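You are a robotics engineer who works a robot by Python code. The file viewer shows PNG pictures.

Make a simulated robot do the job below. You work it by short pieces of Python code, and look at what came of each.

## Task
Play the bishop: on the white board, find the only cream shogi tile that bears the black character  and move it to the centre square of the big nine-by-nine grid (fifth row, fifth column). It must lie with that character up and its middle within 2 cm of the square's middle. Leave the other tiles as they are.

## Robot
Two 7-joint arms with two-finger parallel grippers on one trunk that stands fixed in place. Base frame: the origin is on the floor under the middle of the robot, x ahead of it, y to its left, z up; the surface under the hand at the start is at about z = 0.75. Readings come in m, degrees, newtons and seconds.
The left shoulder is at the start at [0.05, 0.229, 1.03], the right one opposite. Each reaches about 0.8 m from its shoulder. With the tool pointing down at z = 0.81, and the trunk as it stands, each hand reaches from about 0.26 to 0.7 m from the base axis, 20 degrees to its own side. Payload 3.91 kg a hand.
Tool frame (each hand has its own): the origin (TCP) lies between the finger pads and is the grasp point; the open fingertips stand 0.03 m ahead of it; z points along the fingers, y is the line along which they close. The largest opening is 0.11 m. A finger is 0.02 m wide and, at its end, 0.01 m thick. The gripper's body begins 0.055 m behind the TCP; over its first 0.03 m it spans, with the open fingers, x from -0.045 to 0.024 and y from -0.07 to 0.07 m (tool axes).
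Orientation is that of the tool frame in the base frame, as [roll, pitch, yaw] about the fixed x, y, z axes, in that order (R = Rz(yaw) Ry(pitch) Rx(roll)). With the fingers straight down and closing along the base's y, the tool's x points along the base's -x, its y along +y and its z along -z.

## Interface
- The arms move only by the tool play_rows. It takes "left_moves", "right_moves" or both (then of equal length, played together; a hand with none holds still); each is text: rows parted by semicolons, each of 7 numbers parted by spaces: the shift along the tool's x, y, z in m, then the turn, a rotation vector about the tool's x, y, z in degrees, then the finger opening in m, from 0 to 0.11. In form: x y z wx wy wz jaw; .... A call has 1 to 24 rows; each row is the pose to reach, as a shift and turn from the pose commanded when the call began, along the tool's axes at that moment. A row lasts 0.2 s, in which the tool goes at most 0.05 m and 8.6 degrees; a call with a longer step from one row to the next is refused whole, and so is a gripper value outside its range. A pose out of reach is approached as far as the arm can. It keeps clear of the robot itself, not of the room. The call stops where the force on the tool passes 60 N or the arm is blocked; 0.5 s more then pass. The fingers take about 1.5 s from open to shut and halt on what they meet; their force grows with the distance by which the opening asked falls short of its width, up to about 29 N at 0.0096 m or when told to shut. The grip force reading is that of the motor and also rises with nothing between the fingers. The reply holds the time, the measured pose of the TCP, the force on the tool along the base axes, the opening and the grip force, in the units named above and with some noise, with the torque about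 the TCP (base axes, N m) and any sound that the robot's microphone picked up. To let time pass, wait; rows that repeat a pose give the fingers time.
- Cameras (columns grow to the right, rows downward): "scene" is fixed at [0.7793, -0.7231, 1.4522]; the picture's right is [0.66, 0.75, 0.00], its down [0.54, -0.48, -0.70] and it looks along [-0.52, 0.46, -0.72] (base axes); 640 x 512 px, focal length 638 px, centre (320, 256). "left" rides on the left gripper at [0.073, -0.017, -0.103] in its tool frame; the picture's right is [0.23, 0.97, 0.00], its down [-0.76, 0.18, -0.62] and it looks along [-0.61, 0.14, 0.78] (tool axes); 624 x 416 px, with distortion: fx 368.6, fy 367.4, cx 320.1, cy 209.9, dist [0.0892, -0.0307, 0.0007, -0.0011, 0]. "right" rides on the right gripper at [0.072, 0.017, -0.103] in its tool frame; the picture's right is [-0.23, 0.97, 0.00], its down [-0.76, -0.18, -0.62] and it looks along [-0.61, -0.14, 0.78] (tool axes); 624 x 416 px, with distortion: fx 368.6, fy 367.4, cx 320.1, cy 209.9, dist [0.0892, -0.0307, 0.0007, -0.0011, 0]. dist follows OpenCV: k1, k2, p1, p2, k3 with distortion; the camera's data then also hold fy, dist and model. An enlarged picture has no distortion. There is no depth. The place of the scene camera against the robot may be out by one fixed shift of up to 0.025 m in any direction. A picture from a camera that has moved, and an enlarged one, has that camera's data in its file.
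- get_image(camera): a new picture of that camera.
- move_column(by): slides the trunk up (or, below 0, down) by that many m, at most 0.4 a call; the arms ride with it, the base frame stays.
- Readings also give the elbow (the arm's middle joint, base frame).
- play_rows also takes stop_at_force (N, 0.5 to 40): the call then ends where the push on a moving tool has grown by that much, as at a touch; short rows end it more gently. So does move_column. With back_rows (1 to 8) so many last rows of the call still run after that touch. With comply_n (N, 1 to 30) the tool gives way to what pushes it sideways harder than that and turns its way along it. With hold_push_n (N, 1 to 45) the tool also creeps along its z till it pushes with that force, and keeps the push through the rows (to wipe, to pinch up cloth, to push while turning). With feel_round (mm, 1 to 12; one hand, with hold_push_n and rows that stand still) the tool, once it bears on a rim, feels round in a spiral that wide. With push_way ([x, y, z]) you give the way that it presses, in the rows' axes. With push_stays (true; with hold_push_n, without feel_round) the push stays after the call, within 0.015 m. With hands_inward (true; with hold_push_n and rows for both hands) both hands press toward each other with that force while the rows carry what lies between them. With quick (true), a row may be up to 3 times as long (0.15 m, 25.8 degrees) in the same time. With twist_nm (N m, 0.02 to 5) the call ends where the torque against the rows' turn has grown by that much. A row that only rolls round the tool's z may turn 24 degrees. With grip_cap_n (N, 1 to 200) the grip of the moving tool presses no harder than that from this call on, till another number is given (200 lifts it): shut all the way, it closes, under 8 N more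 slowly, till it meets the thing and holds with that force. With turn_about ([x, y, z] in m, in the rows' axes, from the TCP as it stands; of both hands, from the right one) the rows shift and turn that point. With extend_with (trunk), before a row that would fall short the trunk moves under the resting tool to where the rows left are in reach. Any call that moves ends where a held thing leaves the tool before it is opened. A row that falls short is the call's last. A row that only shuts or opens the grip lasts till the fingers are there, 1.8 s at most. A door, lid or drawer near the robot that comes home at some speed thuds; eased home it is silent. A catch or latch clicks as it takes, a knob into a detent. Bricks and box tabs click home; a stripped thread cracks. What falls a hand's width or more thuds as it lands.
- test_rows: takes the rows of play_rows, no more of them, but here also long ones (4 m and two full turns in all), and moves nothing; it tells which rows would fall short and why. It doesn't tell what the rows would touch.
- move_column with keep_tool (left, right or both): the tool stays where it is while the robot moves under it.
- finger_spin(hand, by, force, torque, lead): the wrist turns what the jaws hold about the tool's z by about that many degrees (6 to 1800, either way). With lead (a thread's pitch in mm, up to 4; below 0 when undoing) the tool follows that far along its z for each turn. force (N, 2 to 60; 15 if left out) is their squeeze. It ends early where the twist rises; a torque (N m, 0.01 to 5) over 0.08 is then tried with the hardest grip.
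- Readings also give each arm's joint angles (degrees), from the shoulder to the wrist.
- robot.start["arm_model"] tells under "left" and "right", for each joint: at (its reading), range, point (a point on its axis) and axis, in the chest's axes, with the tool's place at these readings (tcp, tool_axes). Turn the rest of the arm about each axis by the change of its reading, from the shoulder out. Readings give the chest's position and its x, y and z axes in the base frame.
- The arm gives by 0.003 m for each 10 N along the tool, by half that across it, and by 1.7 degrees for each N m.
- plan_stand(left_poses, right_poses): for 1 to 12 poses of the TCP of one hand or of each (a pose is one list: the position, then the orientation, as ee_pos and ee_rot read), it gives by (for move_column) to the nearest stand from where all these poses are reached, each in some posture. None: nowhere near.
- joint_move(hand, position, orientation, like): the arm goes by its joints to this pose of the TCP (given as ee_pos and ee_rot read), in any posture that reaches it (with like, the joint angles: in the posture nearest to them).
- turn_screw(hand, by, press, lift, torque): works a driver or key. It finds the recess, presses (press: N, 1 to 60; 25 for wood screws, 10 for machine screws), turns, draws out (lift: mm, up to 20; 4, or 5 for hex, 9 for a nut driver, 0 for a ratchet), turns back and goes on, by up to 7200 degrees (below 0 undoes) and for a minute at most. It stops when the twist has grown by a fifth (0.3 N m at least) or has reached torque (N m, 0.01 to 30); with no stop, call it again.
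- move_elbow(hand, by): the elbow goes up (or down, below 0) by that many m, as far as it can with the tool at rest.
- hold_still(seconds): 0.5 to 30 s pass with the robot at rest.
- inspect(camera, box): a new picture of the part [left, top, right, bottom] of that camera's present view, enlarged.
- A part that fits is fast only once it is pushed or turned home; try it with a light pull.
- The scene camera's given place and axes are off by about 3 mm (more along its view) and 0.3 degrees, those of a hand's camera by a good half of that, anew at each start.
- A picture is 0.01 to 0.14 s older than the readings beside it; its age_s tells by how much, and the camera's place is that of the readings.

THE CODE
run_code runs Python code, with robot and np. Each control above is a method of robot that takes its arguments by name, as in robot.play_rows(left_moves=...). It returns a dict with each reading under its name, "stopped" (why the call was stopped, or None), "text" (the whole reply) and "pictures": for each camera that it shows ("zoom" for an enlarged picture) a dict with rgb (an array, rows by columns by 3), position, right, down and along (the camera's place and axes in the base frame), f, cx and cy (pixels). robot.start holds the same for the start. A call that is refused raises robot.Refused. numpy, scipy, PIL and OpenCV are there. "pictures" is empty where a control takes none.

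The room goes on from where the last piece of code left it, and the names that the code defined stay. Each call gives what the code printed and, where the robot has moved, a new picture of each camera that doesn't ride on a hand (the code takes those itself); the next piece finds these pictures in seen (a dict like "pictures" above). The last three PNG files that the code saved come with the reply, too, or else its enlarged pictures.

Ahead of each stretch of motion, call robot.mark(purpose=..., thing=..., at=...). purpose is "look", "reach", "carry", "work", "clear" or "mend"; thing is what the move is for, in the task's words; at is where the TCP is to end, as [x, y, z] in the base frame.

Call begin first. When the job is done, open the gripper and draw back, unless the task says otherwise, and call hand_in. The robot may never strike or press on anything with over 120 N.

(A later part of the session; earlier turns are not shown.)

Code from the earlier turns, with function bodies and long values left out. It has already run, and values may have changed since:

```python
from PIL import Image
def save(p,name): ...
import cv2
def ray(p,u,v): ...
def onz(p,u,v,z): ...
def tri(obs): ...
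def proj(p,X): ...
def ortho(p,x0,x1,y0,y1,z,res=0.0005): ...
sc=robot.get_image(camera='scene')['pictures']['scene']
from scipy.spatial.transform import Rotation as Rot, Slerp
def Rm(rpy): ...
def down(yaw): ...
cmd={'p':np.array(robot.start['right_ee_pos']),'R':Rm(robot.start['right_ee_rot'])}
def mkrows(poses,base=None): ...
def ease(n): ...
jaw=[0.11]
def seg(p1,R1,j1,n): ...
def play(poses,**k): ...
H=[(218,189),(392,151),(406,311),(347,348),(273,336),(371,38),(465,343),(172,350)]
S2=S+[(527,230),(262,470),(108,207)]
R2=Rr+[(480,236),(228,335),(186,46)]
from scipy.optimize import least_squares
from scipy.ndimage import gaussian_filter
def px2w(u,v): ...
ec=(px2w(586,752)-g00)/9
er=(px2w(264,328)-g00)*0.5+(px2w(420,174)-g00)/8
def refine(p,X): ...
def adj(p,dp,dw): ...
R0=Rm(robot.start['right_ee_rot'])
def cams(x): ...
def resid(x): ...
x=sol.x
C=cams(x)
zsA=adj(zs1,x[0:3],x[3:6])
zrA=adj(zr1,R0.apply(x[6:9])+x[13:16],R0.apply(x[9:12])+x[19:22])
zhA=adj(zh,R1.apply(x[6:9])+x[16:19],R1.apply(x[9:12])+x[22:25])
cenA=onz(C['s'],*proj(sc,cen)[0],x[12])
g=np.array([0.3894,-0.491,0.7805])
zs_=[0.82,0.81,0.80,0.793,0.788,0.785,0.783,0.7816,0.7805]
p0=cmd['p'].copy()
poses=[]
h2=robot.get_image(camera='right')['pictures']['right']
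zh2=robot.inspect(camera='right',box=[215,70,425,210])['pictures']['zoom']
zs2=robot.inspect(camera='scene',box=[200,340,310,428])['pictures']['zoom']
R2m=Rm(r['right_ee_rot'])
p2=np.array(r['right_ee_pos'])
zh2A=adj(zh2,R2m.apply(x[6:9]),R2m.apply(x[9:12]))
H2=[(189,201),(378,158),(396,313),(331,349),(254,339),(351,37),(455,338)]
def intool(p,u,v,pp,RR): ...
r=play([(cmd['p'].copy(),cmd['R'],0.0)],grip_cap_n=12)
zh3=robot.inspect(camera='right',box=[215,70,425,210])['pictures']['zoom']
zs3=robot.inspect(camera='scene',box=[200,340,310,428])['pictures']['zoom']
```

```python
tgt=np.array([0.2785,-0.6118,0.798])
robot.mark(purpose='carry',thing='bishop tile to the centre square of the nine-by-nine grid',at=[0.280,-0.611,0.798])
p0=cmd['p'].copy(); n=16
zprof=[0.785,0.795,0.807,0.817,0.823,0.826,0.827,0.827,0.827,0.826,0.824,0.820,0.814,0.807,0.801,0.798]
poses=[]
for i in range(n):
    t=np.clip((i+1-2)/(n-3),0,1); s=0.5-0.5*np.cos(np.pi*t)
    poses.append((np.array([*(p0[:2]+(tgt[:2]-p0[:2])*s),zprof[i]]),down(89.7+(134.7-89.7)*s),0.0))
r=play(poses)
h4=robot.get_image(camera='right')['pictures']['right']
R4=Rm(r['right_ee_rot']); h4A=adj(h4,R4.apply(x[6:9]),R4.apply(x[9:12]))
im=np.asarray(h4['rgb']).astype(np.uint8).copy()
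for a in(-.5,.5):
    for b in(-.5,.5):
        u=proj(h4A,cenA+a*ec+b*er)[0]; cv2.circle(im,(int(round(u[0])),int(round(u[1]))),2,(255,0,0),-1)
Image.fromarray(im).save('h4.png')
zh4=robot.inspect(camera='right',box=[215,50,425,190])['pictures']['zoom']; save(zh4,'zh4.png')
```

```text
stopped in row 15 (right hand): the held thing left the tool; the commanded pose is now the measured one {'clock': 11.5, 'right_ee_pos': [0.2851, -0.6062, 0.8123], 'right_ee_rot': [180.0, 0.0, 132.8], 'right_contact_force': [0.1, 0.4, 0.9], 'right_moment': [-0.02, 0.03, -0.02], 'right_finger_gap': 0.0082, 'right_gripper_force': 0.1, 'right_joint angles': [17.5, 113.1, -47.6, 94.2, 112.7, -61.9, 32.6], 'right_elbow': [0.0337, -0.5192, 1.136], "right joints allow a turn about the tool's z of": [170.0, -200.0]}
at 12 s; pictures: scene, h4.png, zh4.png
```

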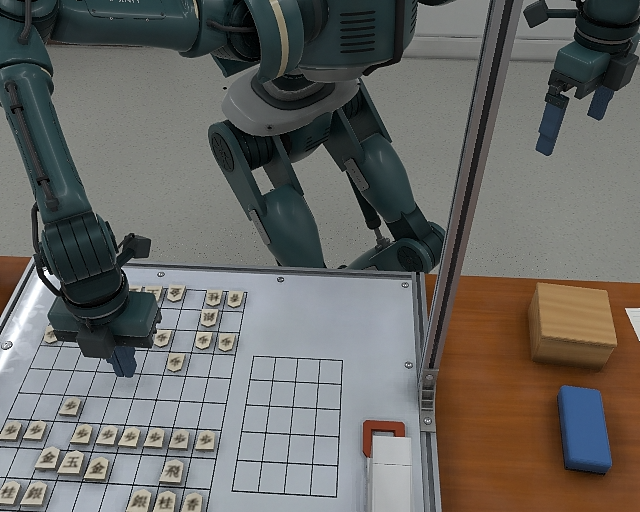

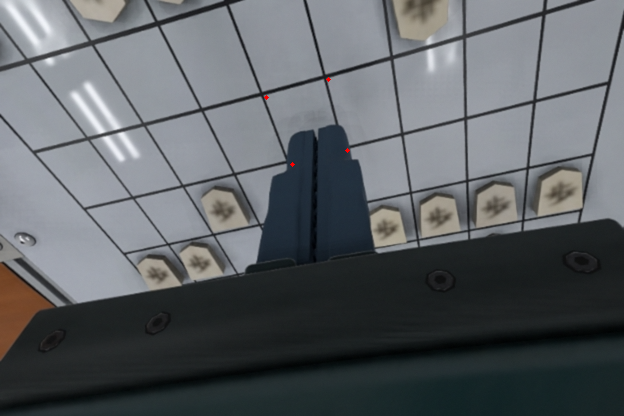

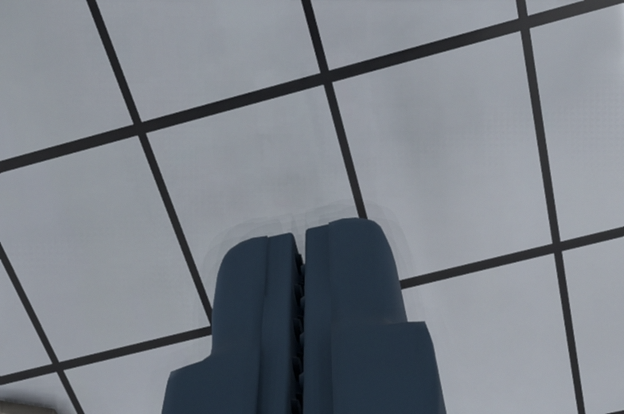

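```python
print(r['text'])
za=robot.inspect(camera='scene',box=[0,270,290,502])['pictures']['zoom']; save(za,'za.png')
zb=robot.inspect(camera='scene',box=[120,265,250,369])['pictures']['zoom']; save(zb,'zb.png')
zc=robot.inspect(camera='right',box=[0,0,624,300])['pictures']['zoom']; save(zc,'zc.png')
```

```text
clock: 11.5
left_ee_pos: [0.4809, -0.0069, 0.9941]
left_ee_rot: [-180.0, 0.0, 180.0]
left_contact_force: [-0.4, -0.3, -0.5]
left_moment: [-0.01, -0.01, -0.02]
left_finger_gap: 0.11
left_gripper_force: 0.0
left_joint angles: [101.8, 7.6, -77.6, 72.7, -82.6, 106.6, -112.5]
left_elbow: [0.3552, 0.2487, 1.0981]
right_ee_pos: [0.2851, -0.6062, 0.8123]
right_ee_rot: [180.0, 0.0, 132.8]
right_contact_force: [0.1, 0.4, 0.9]
right_moment: [-0.02, 0.03, -0.02]
right_finger_gap: 0.0082
right_gripper_force: 0.1
right_joint angles: [17.5, 113.1, -47.6, 94.2, 112.7, -61.9, 32.6]
right_elbow: [0.0337, -0.5192, 1.136]
right joints allow a turn about the tool's z of: [170.0, -200.0]
trunk travel left (down, up): [-0.249, 0.254]
chest position: [0.0001, 0.0005, 1.0289]
chest axes: [[1.0, 0.0, 0.0], [0.0, 1.0, 0.0002], [0.0, -0.0002, 1.0]]
heard: thud
stopped in row 15 (right hand): the held thing left the tool; the commanded pose is now the measured one
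at 12 s; pictures: za.png, zb.png, zc.png
```

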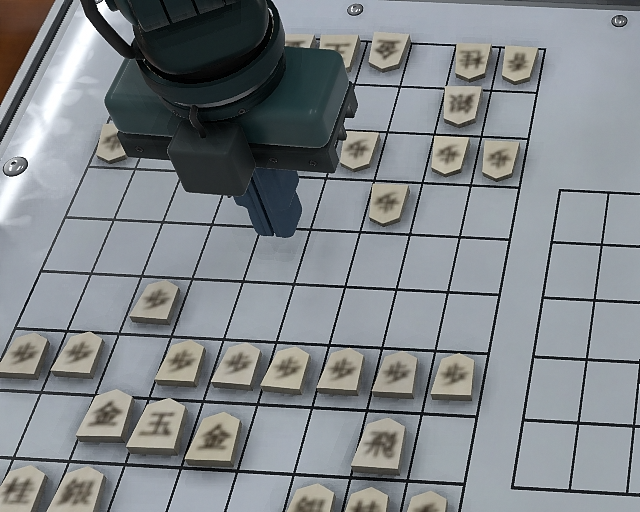

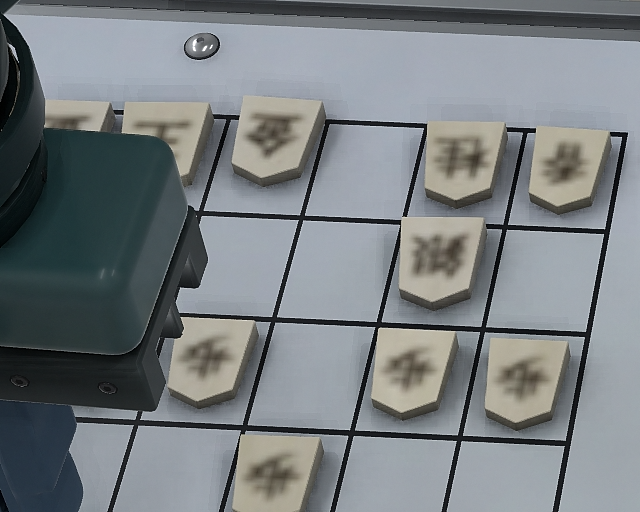

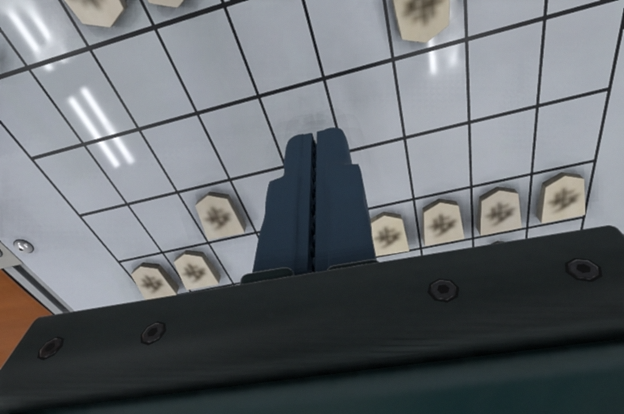

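```python
sc2=robot.get_image(camera='scene')['pictures']['scene']
a=np.asarray(sc['rgb']).astype(float); b=np.asarray(sc2['rgb']).astype(float)
d=gaussian_filter(np.abs(a-b).mean(2),0.7)
Image.fromarray(np.clip(d*5,0,255).astype(np.uint8)).resize((1280,1024)).save('d.png')
Image.fromarray(b.astype(np.uint8)).resize((1280,1024),Image.LANCZOS).save('s2.png')
lp=robot.get_image(camera='left')['pictures']['left']; save(lp,'lp.png')
```

```text
at 12 s; pictures: d.png, s2.png, lp.png
```

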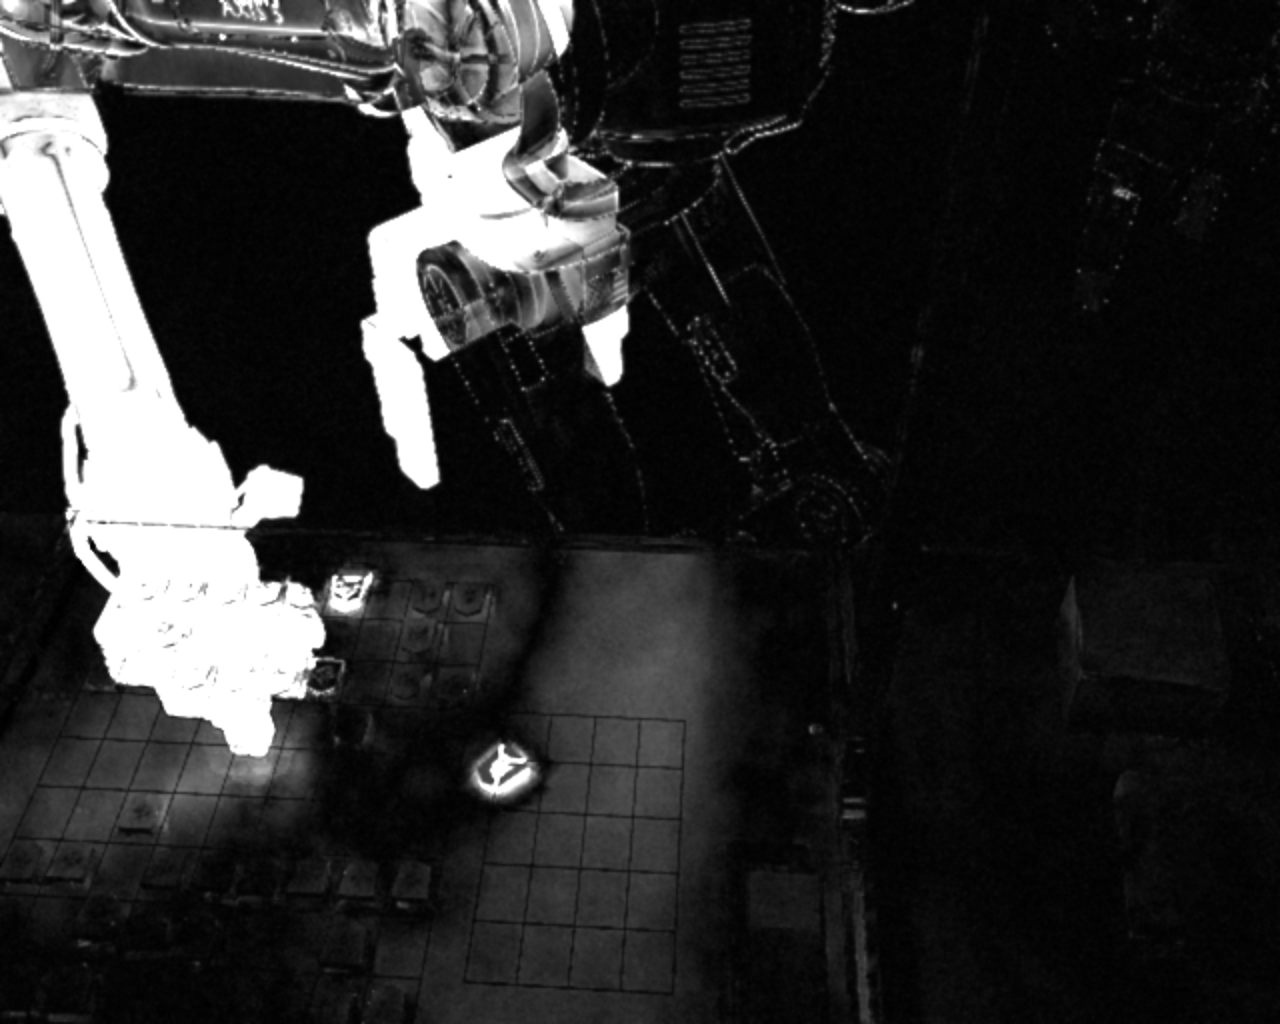

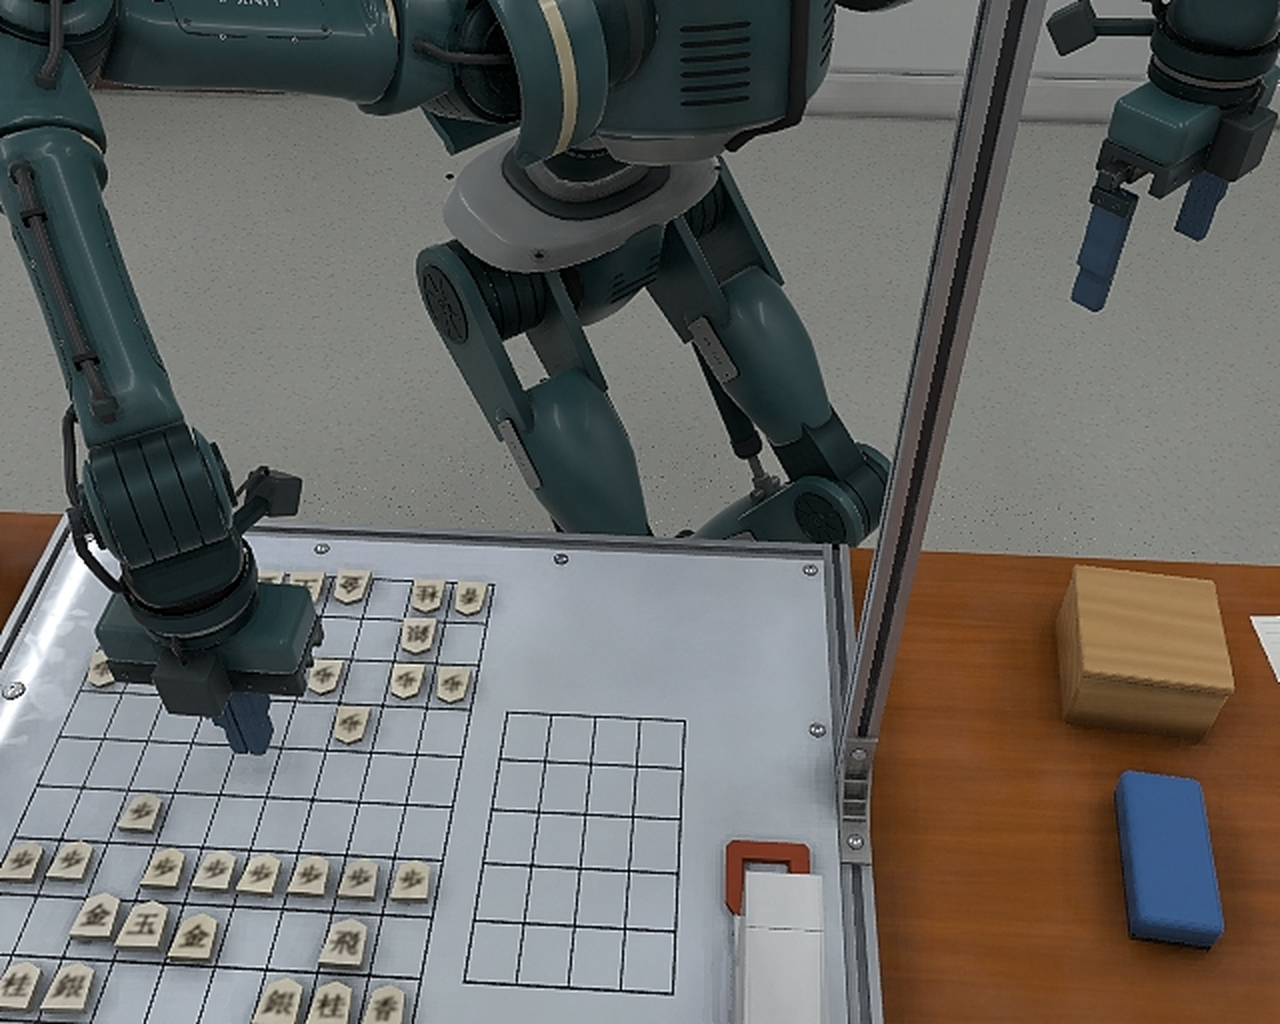

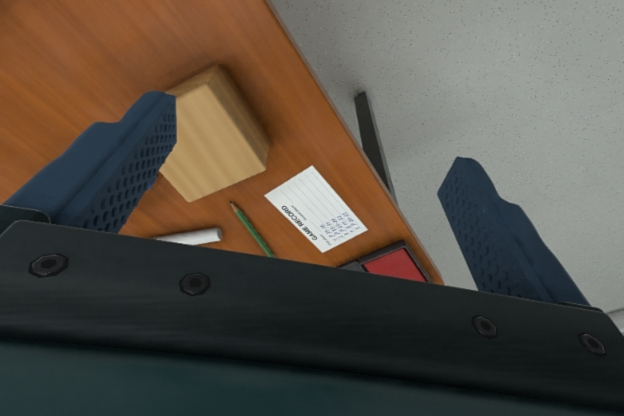

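```python
jaw[0]=0.008
up=np.array([0.285,-0.59,0.96])
robot.mark(purpose='mend',thing='bishop tile that slipped out: uncover the board to find it',at=up.tolist())
r=play(seg(up,down(134.7),0.046,6))
za=robot.inspect(camera='scene',box=[0,240,260,448])['pictures']['zoom']; save(za,'za.png')
h5=robot.get_image(camera='right')['pictures']['right']; save(h5,'h5.png')
```

```text
None {'clock': 13.9, 'right_ee_pos': [0.2859, -0.5891, 0.9607], 'right_ee_rot': [-180.0, 0.1, 134.5], 'right_contact_force': [0.1, -0.2, -0.1], 'right_moment': [-0.01, -0.01, -0.01], 'right_finger_gap': 0.0458, 'right_gripper_force': 0.1, 'right_joint angles': [21.5, 124.2, -34.4, 93.5, 121.4, -80.5, 29.8], 'right_elbow': [0.0044, -0.4914, 1.1902], "right joints allow a turn about the tool's z of": [160.0, -210.0]}
at 14 s; pictures: scene, za.png, h5.png
```

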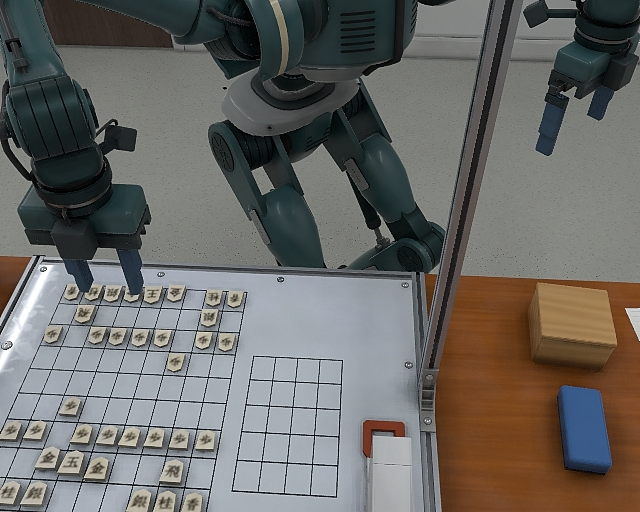

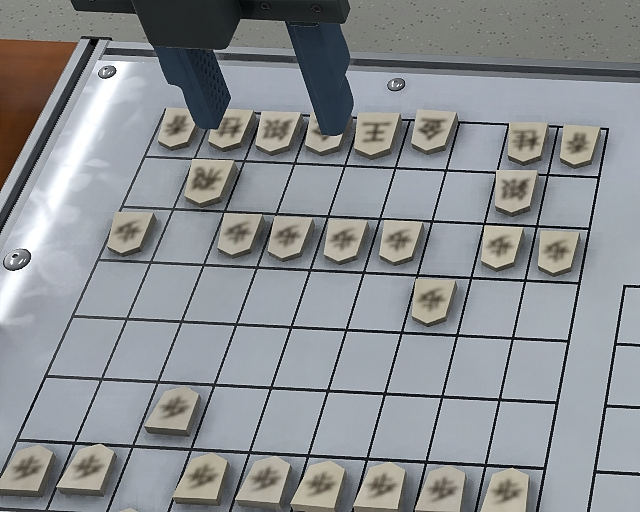

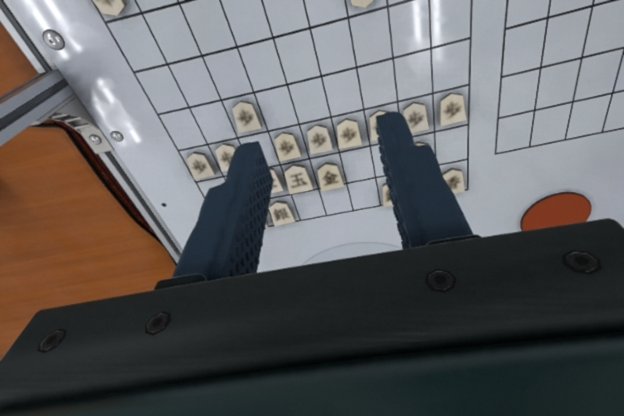

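```python
for P,o in [((0.12,-0.45,0.90),(180,-35,135)),((0.10,-0.46,0.90),(180,-30,135)),((0.14,-0.43,0.92),(180,-35,135))]:
    print(P,o,robot.test_rows(right_moves=mkrows([(P,Rm(o),0.11)]))['text'])
for P in [(0.05,-0.3,0.031),(0.1,-0.4,0.031),(-0.05,-0.35,0.031),(0.0,-0.45,0.031),(0.2,-0.3,0.031),(-0.15,-0.3,0.031)]:
    for yaw in (180,90):
        try:
            t=robot.plan_stand(right_poses=[[*P,180,0,yaw]]); print(P,yaw,t['text'])
        except Exception as e: print(P,e)
```

```text
(0.12, -0.45, 0.9) (180, -35, 135) every row is in reach
(0.1, -0.46, 0.9) (180, -30, 135) every row is in reach
(0.14, -0.43, 0.92) (180, -35, 135) every row is in reach
(0.05, -0.3, 0.031) 180 by: None
(0.05, -0.3, 0.031) 90 by: None
(0.1, -0.4, 0.031) 180 by: None
(0.1, -0.4, 0.031) 90 by: None
(-0.05, -0.35, 0.031) 180 by: None
(-0.05, -0.35, 0.031) 90 by: None
(0.0, -0.45, 0.031) 180 by: None
(0.0, -0.45, 0.031) 90 by: None
(0.2, -0.3, 0.031) 180 by: None
(0.2, -0.3, 0.031) 90 by: None
(-0.15, -0.3, 0.031) 180 by: None
(-0.15, -0.3, 0.031) 90 by: None
at 14 s; pictures: scene
```

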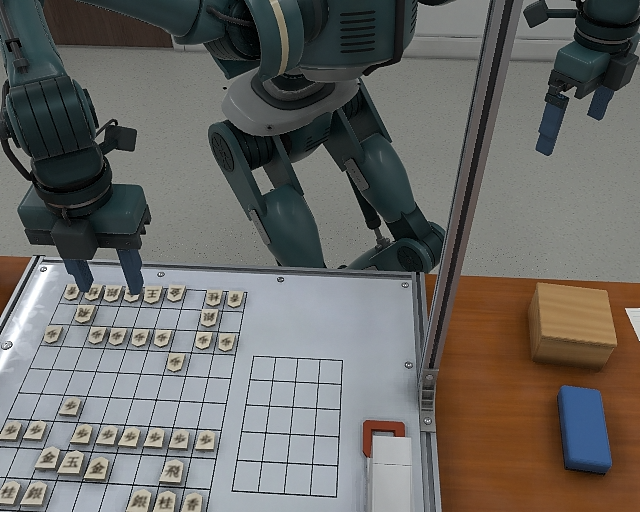

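```python
z1=robot.inspect(camera='scene',box=[120,200,280,328])['pictures']['zoom']; save(z1,'z1.png')
z2=robot.inspect(camera='scene',box=[260,170,460,330])['pictures']['zoom']; save(z2,'z2.png')
z3=robot.inspect(camera='scene',box=[130,40,390,248])['pictures']['zoom']; save(z3,'z3.png')
for xy in [(0.05,-0.3),(0.05,-0.4),(0.15,-0.3),(-0.05,-0.33),(0.05,-0.25)]:
    for z in (0.05,0.08,0.12,0.16,0.2,0.25,0.3):
        t=robot.plan_stand(right_poses=[[*xy,z,180,0,135]])
        if 'None' not in t['text']: print(xy,z,t['text']); break
```

```text
(0.05, -0.4) 0.12 by: -0.2
at 14 s; pictures: scene, z1.png, z2.png, z3.png
```

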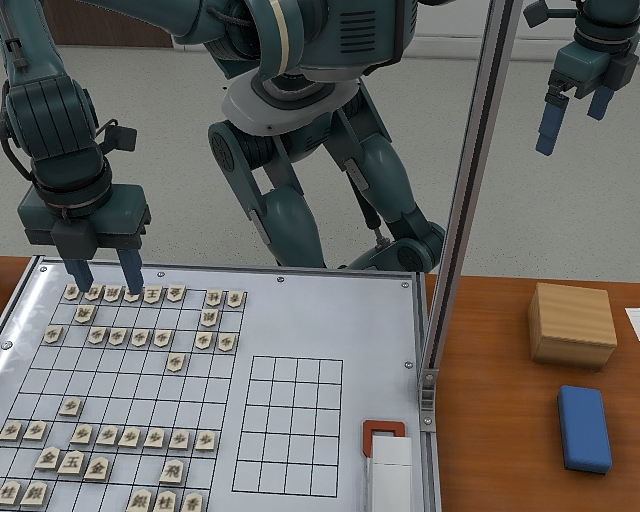

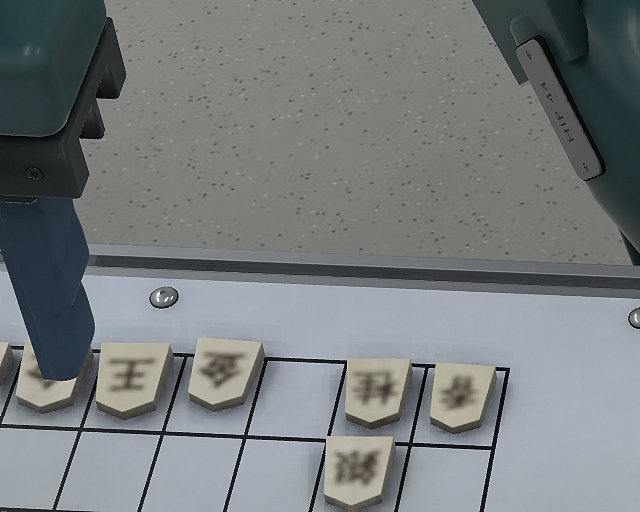

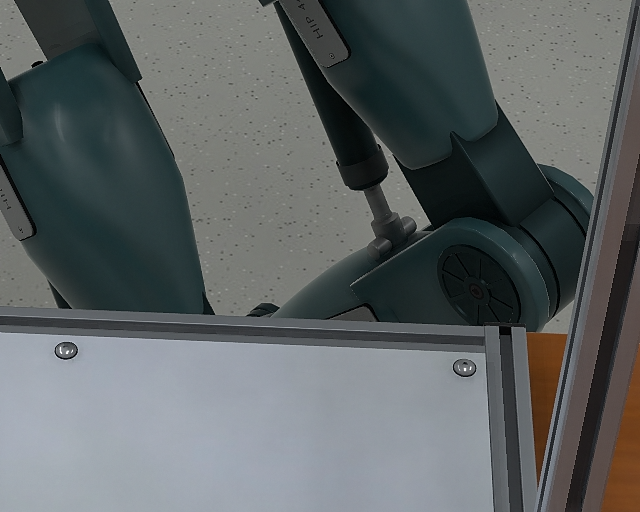

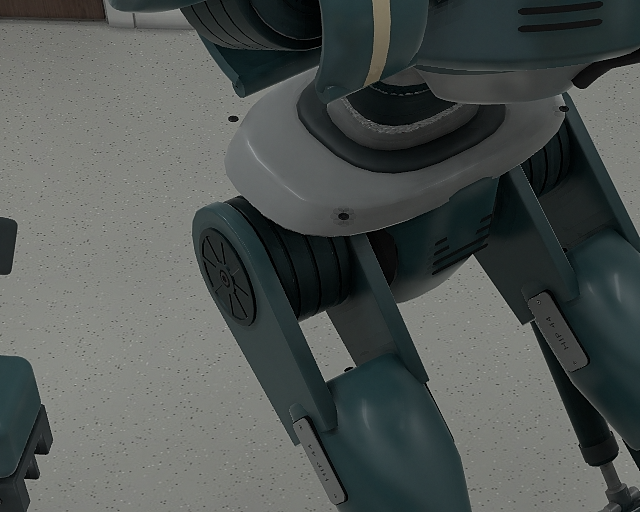

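```python
P=np.array([0.11,-0.455,0.90])
robot.mark(purpose='mend',thing='bishop tile that slipped out: look for it on the floor',at=P.tolist())
r=play(seg(P,Rm([180,-35,135]),0.11,10))
h6=robot.get_image(camera='right')['pictures']['right']; Image.fromarray(np.asarray(h6['rgb']).astype(np.uint8)).resize((1248,832),Image.LANCZOS).save('h6.png')
print({k:v for k,v in h6.items() if k!='rgb'})
```

```text
None {'clock': 16.3, 'right_ee_pos': [0.1092, -0.4546, 0.8981], 'right_ee_rot': [179.7, -34.8, 135.0], 'right_contact_force': [0.7, -0.4, -0.1], 'right_moment': [-0.03, 0.02, -0.01], 'right_finger_gap': 0.11, 'right_gripper_force': 0.0, 'right_joint angles': [33.6, 136.1, -63.6, 121.5, 134.1, -87.6, 26.5], 'right_elbow': [-0.0583, -0.4563, 1.2109], "right joints allow a turn about the tool's z of": [160.0, -220.0]}
{'position': array([ 0.1216, -0.4439,  1.0258]), 'right': array([ 0.8228,  0.5542, -0.1255]), 'down': array([ 0.5649, -0.8218,  0.0751]), 'along': array([-0.0615, -0.1328, -0.9892]), 'f': 368.6, 'cx': 320.1, 'cy': 209.9, 'fy': 367.4, 'dist': array([ 0.0892, -0.0307,  0.0007, -0.0011,  0.    ]), 'model': 'radial', 'age_s': 0.113}
at 16 s; pictures: scene, h6.png
```

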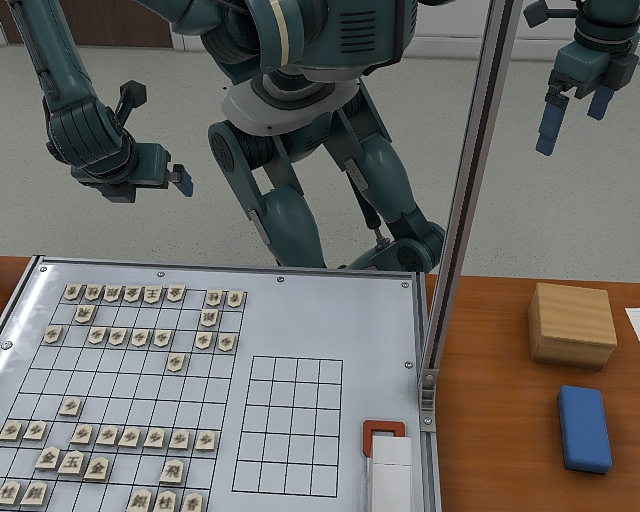

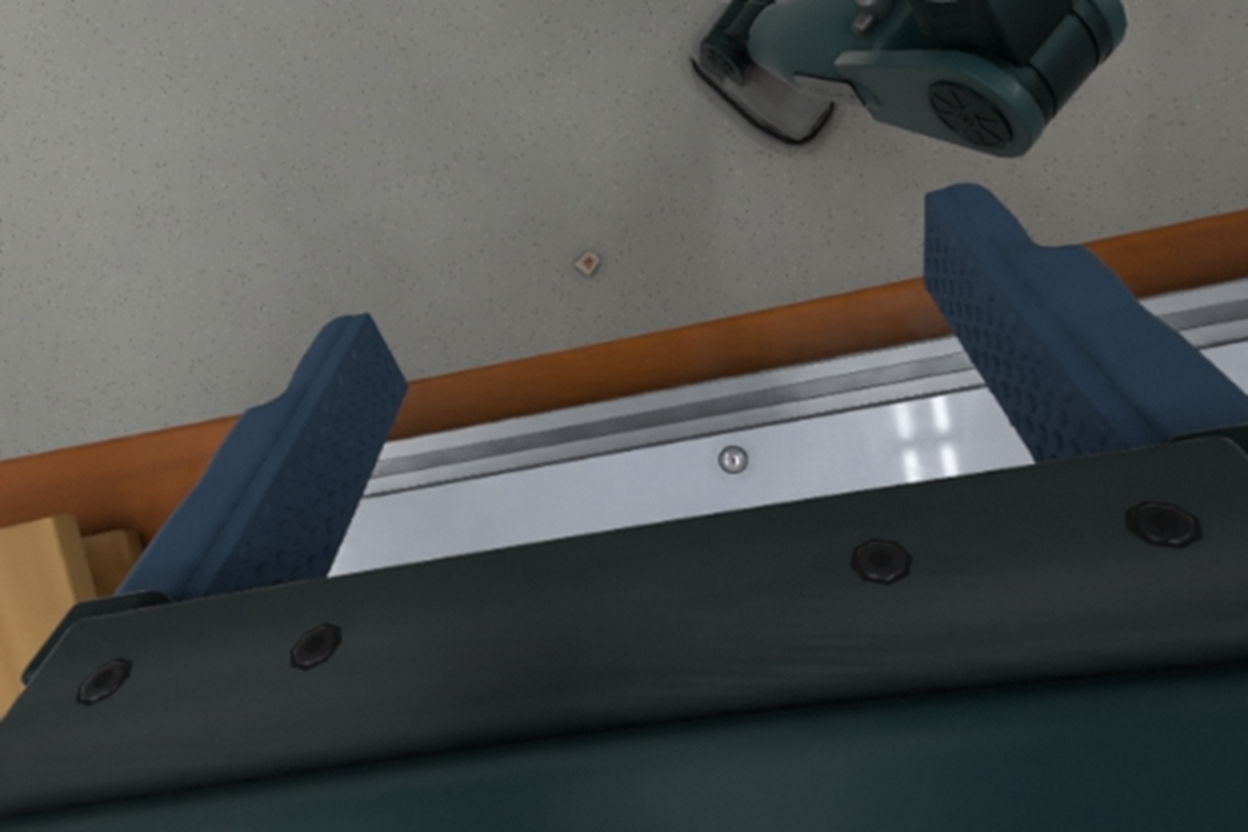

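```python
R6=Rm(r['right_ee_rot']); h6A=adj(h6,R6.apply(x[6:9]),R6.apply(x[9:12]))
z6=robot.inspect(camera='right',box=[264,112,324,152])['pictures']['zoom']; save(z6,'z6.png'); z6A=adj(z6,R6.apply(x[6:9]),R6.apply(x[9:12]))
print('tile',onz(h6A,294,131.5,0.006))
for u,v in[(0,231),(204,190),(462,138),(623,105)]:
    print('table edge',[onz(h6A,u,v,z) for z in (0.70,0.72,0.73)])
for u,v in[(192,221),(475,168),(623,140)]:
    print('frame edge',onz(h6A,u,v,0.752))
for u,v in[(346,30),(397,71),(416,55)]:
    print('foot',onz(h6A,u,v,0.01))
print('knee',ray(h6A,485,57))
```

```text
tile [-0.1224 -0.4428  0.006 ]
table edge [array([-0.1407, -0.6799,  0.7   ]), array([-0.1246, -0.6654,  0.72  ]), array([-0.1165, -0.6582,  0.73  ])]
table edge [array([ 0.003 , -0.5342,  0.7   ]), array([ 0.0103, -0.5287,  0.72  ]), array([ 0.0139, -0.5259,  0.73  ])]
table edge [array([ 0.1656, -0.3717,  0.7   ]), array([ 0.1629, -0.3762,  0.72  ]), array([ 0.1616, -0.3784,  0.73  ])]
table edge [array([ 0.2483, -0.2897,  0.7   ]), array([ 0.2405, -0.2992,  0.72  ]), array([ 0.2366, -0.304 ,  0.73  ])]
frame edge [ 0.027  -0.5457  0.752 ]
frame edge [ 0.1779 -0.3954  0.752 ]
frame edge [ 0.2417 -0.332   0.752 ]
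foot [-0.1488 -0.1505  0.01  ]
foot [ 0.0224 -0.1655  0.01  ]
foot [ 0.0402 -0.1086  0.01  ]
knee (array([ 0.1214, -0.4446,  1.0254]), array([ 0.0594,  0.3794, -0.9233]))
at 16 s; pictures: z6.png
```

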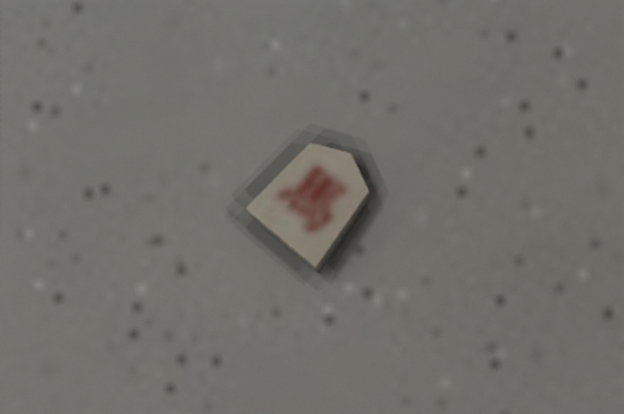

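```python
Fc=[(246,209),(318,266),(369,190),(350,153),(310,143)]
Fw=np.array([onz(z6A,*c,0.007) for c in Fc]); print(Fw, np.linalg.norm(Fw[0]-Fw[1]), np.linalg.norm((Fw[0]+Fw[1])/2-Fw[3]))
tc=np.array([-0.1224,-0.4428,0.0])
def tilted(yaw,tilt):
    # tool z leans toward the tool's horizontal -x (tilt>0)
    return Rm([180,tilt,yaw])
def rpy(R): return R.as_euler('xyz',degrees=True).tolist()
for yaw,sg in [(51,1),(231,-1),(70,1),(90,1),(270,-1)]:
    for tilt in (10,20,30):
        R=tilted(yaw,sg*tilt); res=[]
        for h in (0.003,0.015,0.03,0.06,0.1):
            P=tc+[0,0,h]-R.apply([0,0,0.03])
            t=robot.plan_stand(right_poses=[[*P.tolist(),*rpy(R)]]); res.append(t['text'])
        print(yaw,tilt,res)
R=tilted(51,20);P=tc+[0,0,0.003]-R.apply([0,0,0.03])
print(robot.test_rows(right_moves=mkrows([(P,R,0.05)]))['text'])
```

```text
[[-0.136  -0.4544  0.007 ]
 [-0.1113 -0.4562  0.007 ]
 [-0.1109 -0.4321  0.007 ]
 [-0.1206 -0.4268  0.007 ]
 [-0.1311 -0.4305  0.007 ]] 0.02477428592854251 0.02869213994463465
51 10 ['by: None', 'by: None', 'by: None', 'by: None', 'by: -0.2']
51 20 ['by: None', 'by: None', 'by: None', 'by: None', 'by: -0.2']
51 30 ['by: None', 'by: None', 'by: None', 'by: None', 'by: -0.2']
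231 10 ['by: None', 'by: None', 'by: None', 'by: None', 'by: -0.2']
231 20 ['by: None', 'by: None', 'by: None', 'by: None', 'by: -0.2']
231 30 ['by: None', 'by: None', 'by: None', 'by: None', 'by: -0.2']
70 10 ['by: None', 'by: None', 'by: None', 'by: None', 'by: -0.2']
70 20 ['by: None', 'by: None', 'by: None', 'by: None', 'by: -0.2']
70 30 ['by: None', 'by: None', 'by: None', 'by: None', 'by: -0.2']
90 10 ['by: None', 'by: None', 'by: None', 'by: None', 'by: -0.2']
90 20 ['by: None', 'by: None', 'by: None', 'by: None', 'by: -0.2']
90 30 ['by: None', 'by: None', 'by: None', 'by: None', 'by: -0.2']
270 10 ['by: None', 'by: None', 'by: None', 'by: None', 'by: -0.2']
270 20 ['by: None', 'by: None', 'by: None', 'by: None', 'by: -0.2']
270 30 ['by: None', 'by: None', 'by: None', 'by: None', 'by: -0.2']
right hand would fall short: row 1 (row 1: joint 7 at its end (1 is at the shoulder); short by 0.247 m and 27.0 degrees; no clear posture reaches the last pose from here; with extend_with the robot looks for a place from which the rows are in reach)
at 16 s; pictures: scene
```

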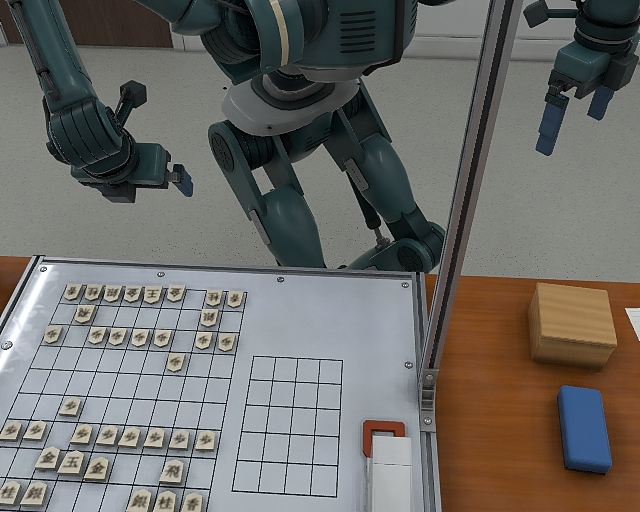

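```python
AM=robot.start['arm_model']
def fk(q,side='right',full=False):
    m=AM[side]; R=Rot.identity(); t=np.zeros(3); P=[]
    for i in range(7):
        pt=np.array(m['point'][i]); ax=np.array(m['axis'][i]); ax=ax/np.linalg.norm(ax)
        P.append(R.apply(pt)+t)
        Ri=Rot.from_rotvec(ax*np.radians(q[i]-m['at'][i]))
        t=R.apply(pt-Ri.apply(pt))+t; R=R*Ri
    p=R.apply(m['tcp'])+t; Rt=R*Rot.from_matrix(np.array(m['tool_axes']).T)
    return (p,Rt,np.array(P)) if full else (p,Rt)
p,Rt=fk(r['right_joint angles']); print(p+r['chest position'],rpy(Rt),r['right_ee_pos'],r['trunk travel left (down, up)'])
for e in (2,5,7.5,10,15,20,25,30):
    q=[0,0,0,e,0,0,0]; p,Rt,P=fk(q,full=True); print(e,np.linalg.norm(P[5]-P[1]),np.linalg.norm(p-P[1]),p,rpy(Rt))
R=tilted(51,20)
for h in (0.065,0.07,0.075,0.08,0.09):
    P=tc+[0,0,h]-R.apply([0,0,0.03])
    print(h,robot.plan_stand(right_poses=[[*P.tolist(),*rpy(R)]])['text'])
def ik(P,R,chest,q0,side='right',w0=1e-4):
    m=AM[side]; lo,hi=np.array(m['range']).T
    def f(q):
        p,Rt=fk(q,side); return np.r_[(p+chest-P)*100,(Rt*R.inv()).as_rotvec()*20,(q-q0)*w0]
    s=least_squares(f,np.clip(q0,lo+.01,hi-.01),bounds=(lo,hi)); 
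    return s.x,np.linalg.norm(s.fun[:3])/100,np.degrees(np.linalg.norm(s.fun[3:6])/20)
ch=np.array([0,0,0.78])
for yaw,tilt in [(51,20),(51,15),(51,10),(70,15),(86,15),(86,10),(86,0),(231,-15),(266,-15)]:
    R=tilted(yaw,tilt);P=tc+[0,0,0.003]-R.apply([0,0,0.03])
    print(yaw,tilt,ik(P,R,ch,np.array([-20,20,0,25,0,0,0.])))
```

```text
[ 0.1102 -0.4538  0.8975] [179.79686095097367, -34.91467132619549, 134.91843009894623] [0.1092, -0.4546, 0.8981] [-0.249, 0.254]
2 0.6106550641967422 0.8006322015366031 [ 0.067  -0.2291 -0.8005] [179.99966234095984, 1.9981866366355934, 179.99934797194675]
5 0.6112148911171026 0.8010722385709287 [ 0.0927 -0.2291 -0.7999] [179.99976794039196, 4.998186629572744, 179.99917756416613]
7.5 0.6113615157948017 0.8010406851724343 [ 0.114  -0.2291 -0.7985] [179.99984952516522, 7.498186623914801, 179.9990390780957]
10 0.6112172424450106 0.8006470933369626 [ 0.1353 -0.2291 -0.7961] [179.99992552583214, 9.998186618443723, 179.99890327245203]
15 0.6100564150754274 0.7987748555340404 [ 0.1774 -0.2291 -0.7885] [-179.99993855791593, 14.998186607994615, 179.99863783854732]
20 0.60773462047339 0.7954596323147012 [ 0.2187 -0.2291 -0.7774] [-179.99982346624236, 19.998186598101075, 179.99837760138706]
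25 0.6042562818760577 0.7907087089360816 [ 0.2589 -0.2291 -0.7626] [-179.99972916095328, 24.998186588653066, 179.9981188466923]
30 0.5996280259490564 0.7845325543181767 [ 0.2976 -0.2291 -0.7444] [-179.99965650976813, 29.998186579548584, 179.9978575478062]
0.065 by: None
0.07 by: None
0.075 by: None
0.08 by: -0.2
0.09 by: -0.2
51 20 (array([-12.5197,  13.9229,  80.2249,   2.    , -47.6644,  -0.8573,
        98.0843]), np.float64(0.006527265780910337), np.float64(0.024000120727138228))
51 15 (array([-21.4665,   7.3154,  50.015 ,  24.0321,  25.0216, -14.367 ,
        58.169 ]), np.float64(5.634819815405987e-08), np.float64(1.544808240300944e-05))
51 10 (array([-21.797 ,  11.0308,  45.1073,  19.2008,  51.9578, -16.4212,
        37.0727]), np.float64(2.293879022397166e-08), np.float64(8.382982207038903e-06))
70 15 (array([-25.1226,  10.4592,  27.6667,  22.1087,  59.5505,  -5.8597,
        28.6795]), np.float64(1.885071523145633e-07), np.float64(4.1596791390188394e-05))
86 15 (array([-24.6422,  16.6058, -11.2034,  16.0961,  32.4145,   7.4532,
        78.8549]), np.float64(2.7720812845685936e-07), np.float64(4.8283858706743887e-05))
86 10 (array([-18.6593,  12.4439,  67.9057,   9.3887,  76.1263, -17.6026,
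       -45.0429]), np.float64(2.290949153558815e-06), np.float64(0.0002010689620792035))
86 0 (array([-19.8547,  17.4285,  43.486 ,   7.5145,  81.1998, -25.3439,
       -25.9136]), np.float64(0.008306325527453425), np.float64(0.9566601270928186))
231 -15 (array([-23.3261,  23.7721, -37.6462,  24.0357,   8.2686,  -6.2642,
       -16.2389]), np.float64(3.172086215486113e-08), np.float64(2.4350742399981387e-05))
266 -15 (array([-24.4467,  12.7666,  16.6395,  16.084 , -26.5078,   7.2441,
       -69.855 ]), np.float64(2.166114830432863e-07), np.float64(4.369397317227633e-05))
at 16 s; pictures: scene
```

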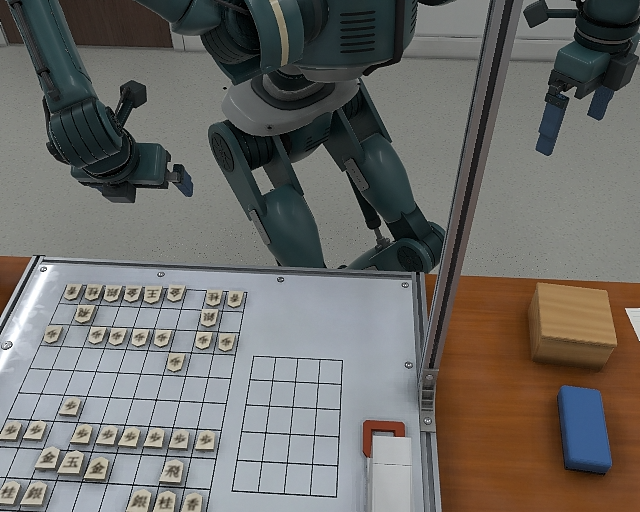

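```python
import re
def tr(poses):
    t=robot.test_rows(right_moves=mkrows(poses))['text']; return t
dz=0.249
for yaw,tilt in [(231,-15),(180,0),(135,0),(86,15),(266,-15),(51,15)]:
    R=tilted(yaw,tilt)
    if yaw in(180,135):
        R=Rot.from_rotvec(np.radians(15)*np.array([-0.779,0.626,0]))*down(yaw)
    P=tc+[0,0,0.003+dz]-R.apply([0,0,0.03])
    path=[((0.0,-0.47,0.80),down(150 if yaw>130 else 120),0.05),((-0.05,-0.45,0.55),down((yaw+135)/2),0.05),(P+[0,0,0.08],R,0.05),(P+[0,0,0.03],R,0.05),(P+[0,0,0.01],R,0.05),(P,R,0.05)]
    print(yaw,tilt,R.apply([0,0,1]),tr(path),'\n')
```

```text
231 -15 [-0.1629 -0.2011 -0.9659] right hand would fall short: row 1, 2 (row 1: joint 2 at its end (1 is at the shoulder); short by 0.069 m and 17.0 degrees; another posture of the arm reaches the last pose; with extend_with the robot looks for a place from which the rows are in reach) 

180 0 [-0.162  -0.2016 -0.966 ] right hand would fall short: row 1, 2 (row 1: joint 2 at its end (1 is at the shoulder); short by 0.069 m and 17.0 degrees; another posture of the arm reaches the last pose; with extend_with the robot looks for a place from which the rows are in reach) 

135 0 [-0.162  -0.2016 -0.966 ] right hand would fall short: row 1, 2 (row 1: joint 2 at its end (1 is at the shoulder); short by 0.069 m and 17.0 degrees; another posture of the arm reaches the last pose; with extend_with the robot looks for a place from which the rows are in reach) 

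86 15 [-0.0181 -0.2582 -0.9659] right hand would fall short: row 1, 2, 3, 4, 5, 6 (row 1: joint 2 at its end (1 is at the shoulder); short by 0.075 m and 19.0 degrees; another posture of the arm reaches the last pose; with extend_with the robot looks for a place from which the rows are in reach) 

266 -15 [-0.0181 -0.2582 -0.9659] right hand would fall short: row 1, 2 (row 1: joint 2 at its end (1 is at the shoulder); short by 0.069 m and 17.0 degrees; another posture of the arm reaches the last pose; with extend_with the robot looks for a place from which the rows are in reach) 

51 15 [-0.1629 -0.2011 -0.9659] right hand would fall short: row 1, 2, 3, 4, 5, 6 (row 1: joint 2 at its end (1 is at the shoulder); short by 0.075 m and 19.0 degrees; another posture of the arm reaches the last pose; with extend_with the robot looks for a place from which the rows are in reach)
at 16 s; pictures: scene
```

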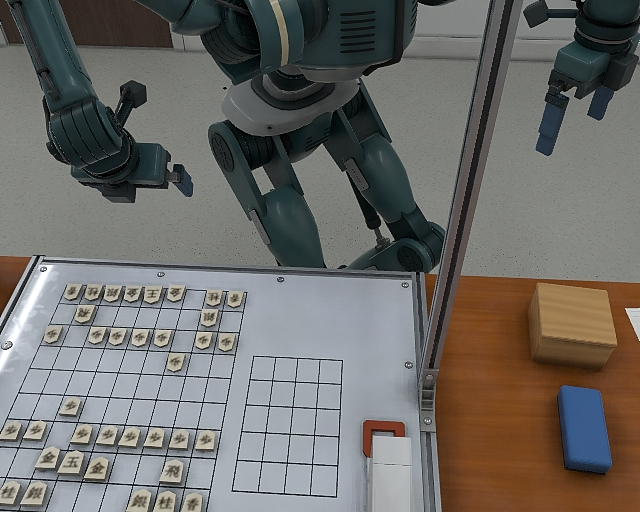

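```python
def graspR(yaw,lean_x,lean_y):
    # lean of the fingers toward tool +x and toward tool -y, degrees
    return down(yaw)*Rot.from_euler('yx',[lean_x,lean_y],degrees=True)
Rg=graspR(176,10,6); print(Rg.apply([0,0,1]),Rg.apply([0,1,0]))
Ph=tc+[0,0,0.003+0.249+0.07]-Rg.apply([0,0,0.03]); print(Ph)
chest=np.array(r['chest position']); q0=np.array(r['right_joint angles'])
def clear_pts(p,R,P=None):
    pts=[p+R.apply(v) for v in [(0,0.065,0.03),(0,-0.065,0.03),(-0.045,0.07,-0.055),(-0.045,-0.07,-0.055),(0.024,0.07,-0.055),(0.024,-0.07,-0.055),(0.1,0.02,-0.11),(-0.06,0,-0.13)]]
    rad=[0]*len(pts)
    if P is not None:
        for s in np.linspace(0,1,5):
            pts+= [P[3]*(1-s)+P[5]*s,P[1]*(1-s)+P[3]*s]; rad+=[0.055,0.06]
    else:
        pts.append(p+R.apply([0,0,-0.19])); rad.append(0.06)
    pts=np.array(pts); a=np.maximum((0.535-(pts[:,0]-pts[:,1]))/1.414,0); b=np.maximum(pts[:,2]-0.78,0)
    return (np.hypot(a,b)-np.array(rad)).min()
for qh0 in ([-30,25,0,55,0,-20,0],[-20,45,-40,55,60,-30,0]):
    q1,e1,e2=ik(Ph,Rg,chest,np.array(qh0,float),w0=1e-3); print(q1,e1,e2)
    for s in np.linspace(0,1,11):
        p,R,P=fk(q0+(q1-q0)*s,full=True); print(round(s,1),p+chest,np.round(rpy(R)),P[3]+chest,round(clear_pts(p+chest,R,P+chest),3))
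```

```text
[-0.1804 -0.0906 -0.9794] [ 0.0694  0.9921 -0.1045]
[-0.117  -0.4401  0.3514]
[-47.4211  28.3542  -6.9607  61.4839  32.4102 -24.6233  -2.0228] 9.48853996725528e-07 0.0009295255897975869
0.0 [ 0.1102 -0.4538  0.8975] [180. -35. 135.] [-0.0594 -0.4563  1.2094] 0.093
0.1 [ 0.1546 -0.4885  0.8481] [-178.  -29.  145.] [-0.0117 -0.4911  1.1826] 0.04
0.2 [ 0.198  -0.5097  0.7896] [-179.  -24.  155.] [ 0.0274 -0.517   1.1416] 0.0
0.3 [ 0.2333 -0.5183  0.7241] [-180.  -18.  163.] [ 0.0539 -0.533   1.0899] 0.0
0.4 [ 0.2543 -0.5179  0.6546] [179. -13. 169.] [ 0.065  -0.5387  1.0322] 0.0
0.5 [ 0.2559 -0.5127  0.5841] [178.  -8. 173.] [ 0.0597 -0.534   0.9738] -0.055
0.6 [ 0.2341 -0.5057  0.5157] [178.  -5. 175.] [ 0.0388 -0.5191  0.92  ] -0.055
0.7 [ 0.1859 -0.4978  0.4528] [179.  -3. 175.] [ 0.0044 -0.4947  0.8755] -0.055
0.8 [ 0.1098 -0.4872  0.4002] [-179.   -3.  175.] [-0.0398 -0.4615  0.8441] -0.055
0.9 [ 0.0071 -0.4696  0.364 ] [-176.   -5.  175.] [-0.0891 -0.4206  0.8283] -0.019
1.0 [-0.117  -0.4401  0.3514] [-174.  -10.  175.] [-0.1383 -0.3734  0.8288] 0.067
[-45.5359  35.0885 -19.8843  61.4826  29.5602 -20.9081  13.8399] 2.471948389261752e-06 0.00146667439514165
0.0 [ 0.1102 -0.4538  0.8975] [180. -35. 135.] [-0.0594 -0.4563  1.2094] 0.093
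0.1 [ 0.1483 -0.4922  0.8472] [-177.  -29.  142.] [-0.0138 -0.4893  1.1849] 0.038
0.2 [ 0.1846 -0.5192  0.7884] [-175.  -24.  149.] [ 0.0241 -0.5144  1.1472] 0.0
0.3 [ 0.213  -0.5346  0.7226] [-175.  -19.  156.] [ 0.0506 -0.5309  1.0994] 0.0
0.4 [ 0.228  -0.54    0.6526] [-175.  -15.  162.] [ 0.0632 -0.5383  1.0456] 0.0
0.5 [ 0.2251 -0.5378  0.5816] [-176.  -11.  166.] [ 0.0609 -0.5365  0.9903] -0.055
0.6 [ 0.2011 -0.5301  0.5133] [-176.   -8.  169.] [ 0.0439 -0.5255  0.9382] -0.055
0.7 [ 0.1541 -0.5178  0.4516] [-176.   -6.  171.] [ 0.0139 -0.5057  0.8935] -0.055
0.8 [ 0.0839 -0.5002  0.4007] [-175.   -6.  172.] [-0.0262 -0.4778  0.8599] -0.055
0.9 [-0.0079 -0.4752  0.3656] [-174.   -7.  174.] [-0.0726 -0.4425  0.84  ] -0.013
1.0 [-0.117  -0.4401  0.3514] [-174.  -10.  175.] [-0.1207 -0.401   0.835 ] 0.067
at 16 s; pictures: none, as the robot has not moved
```

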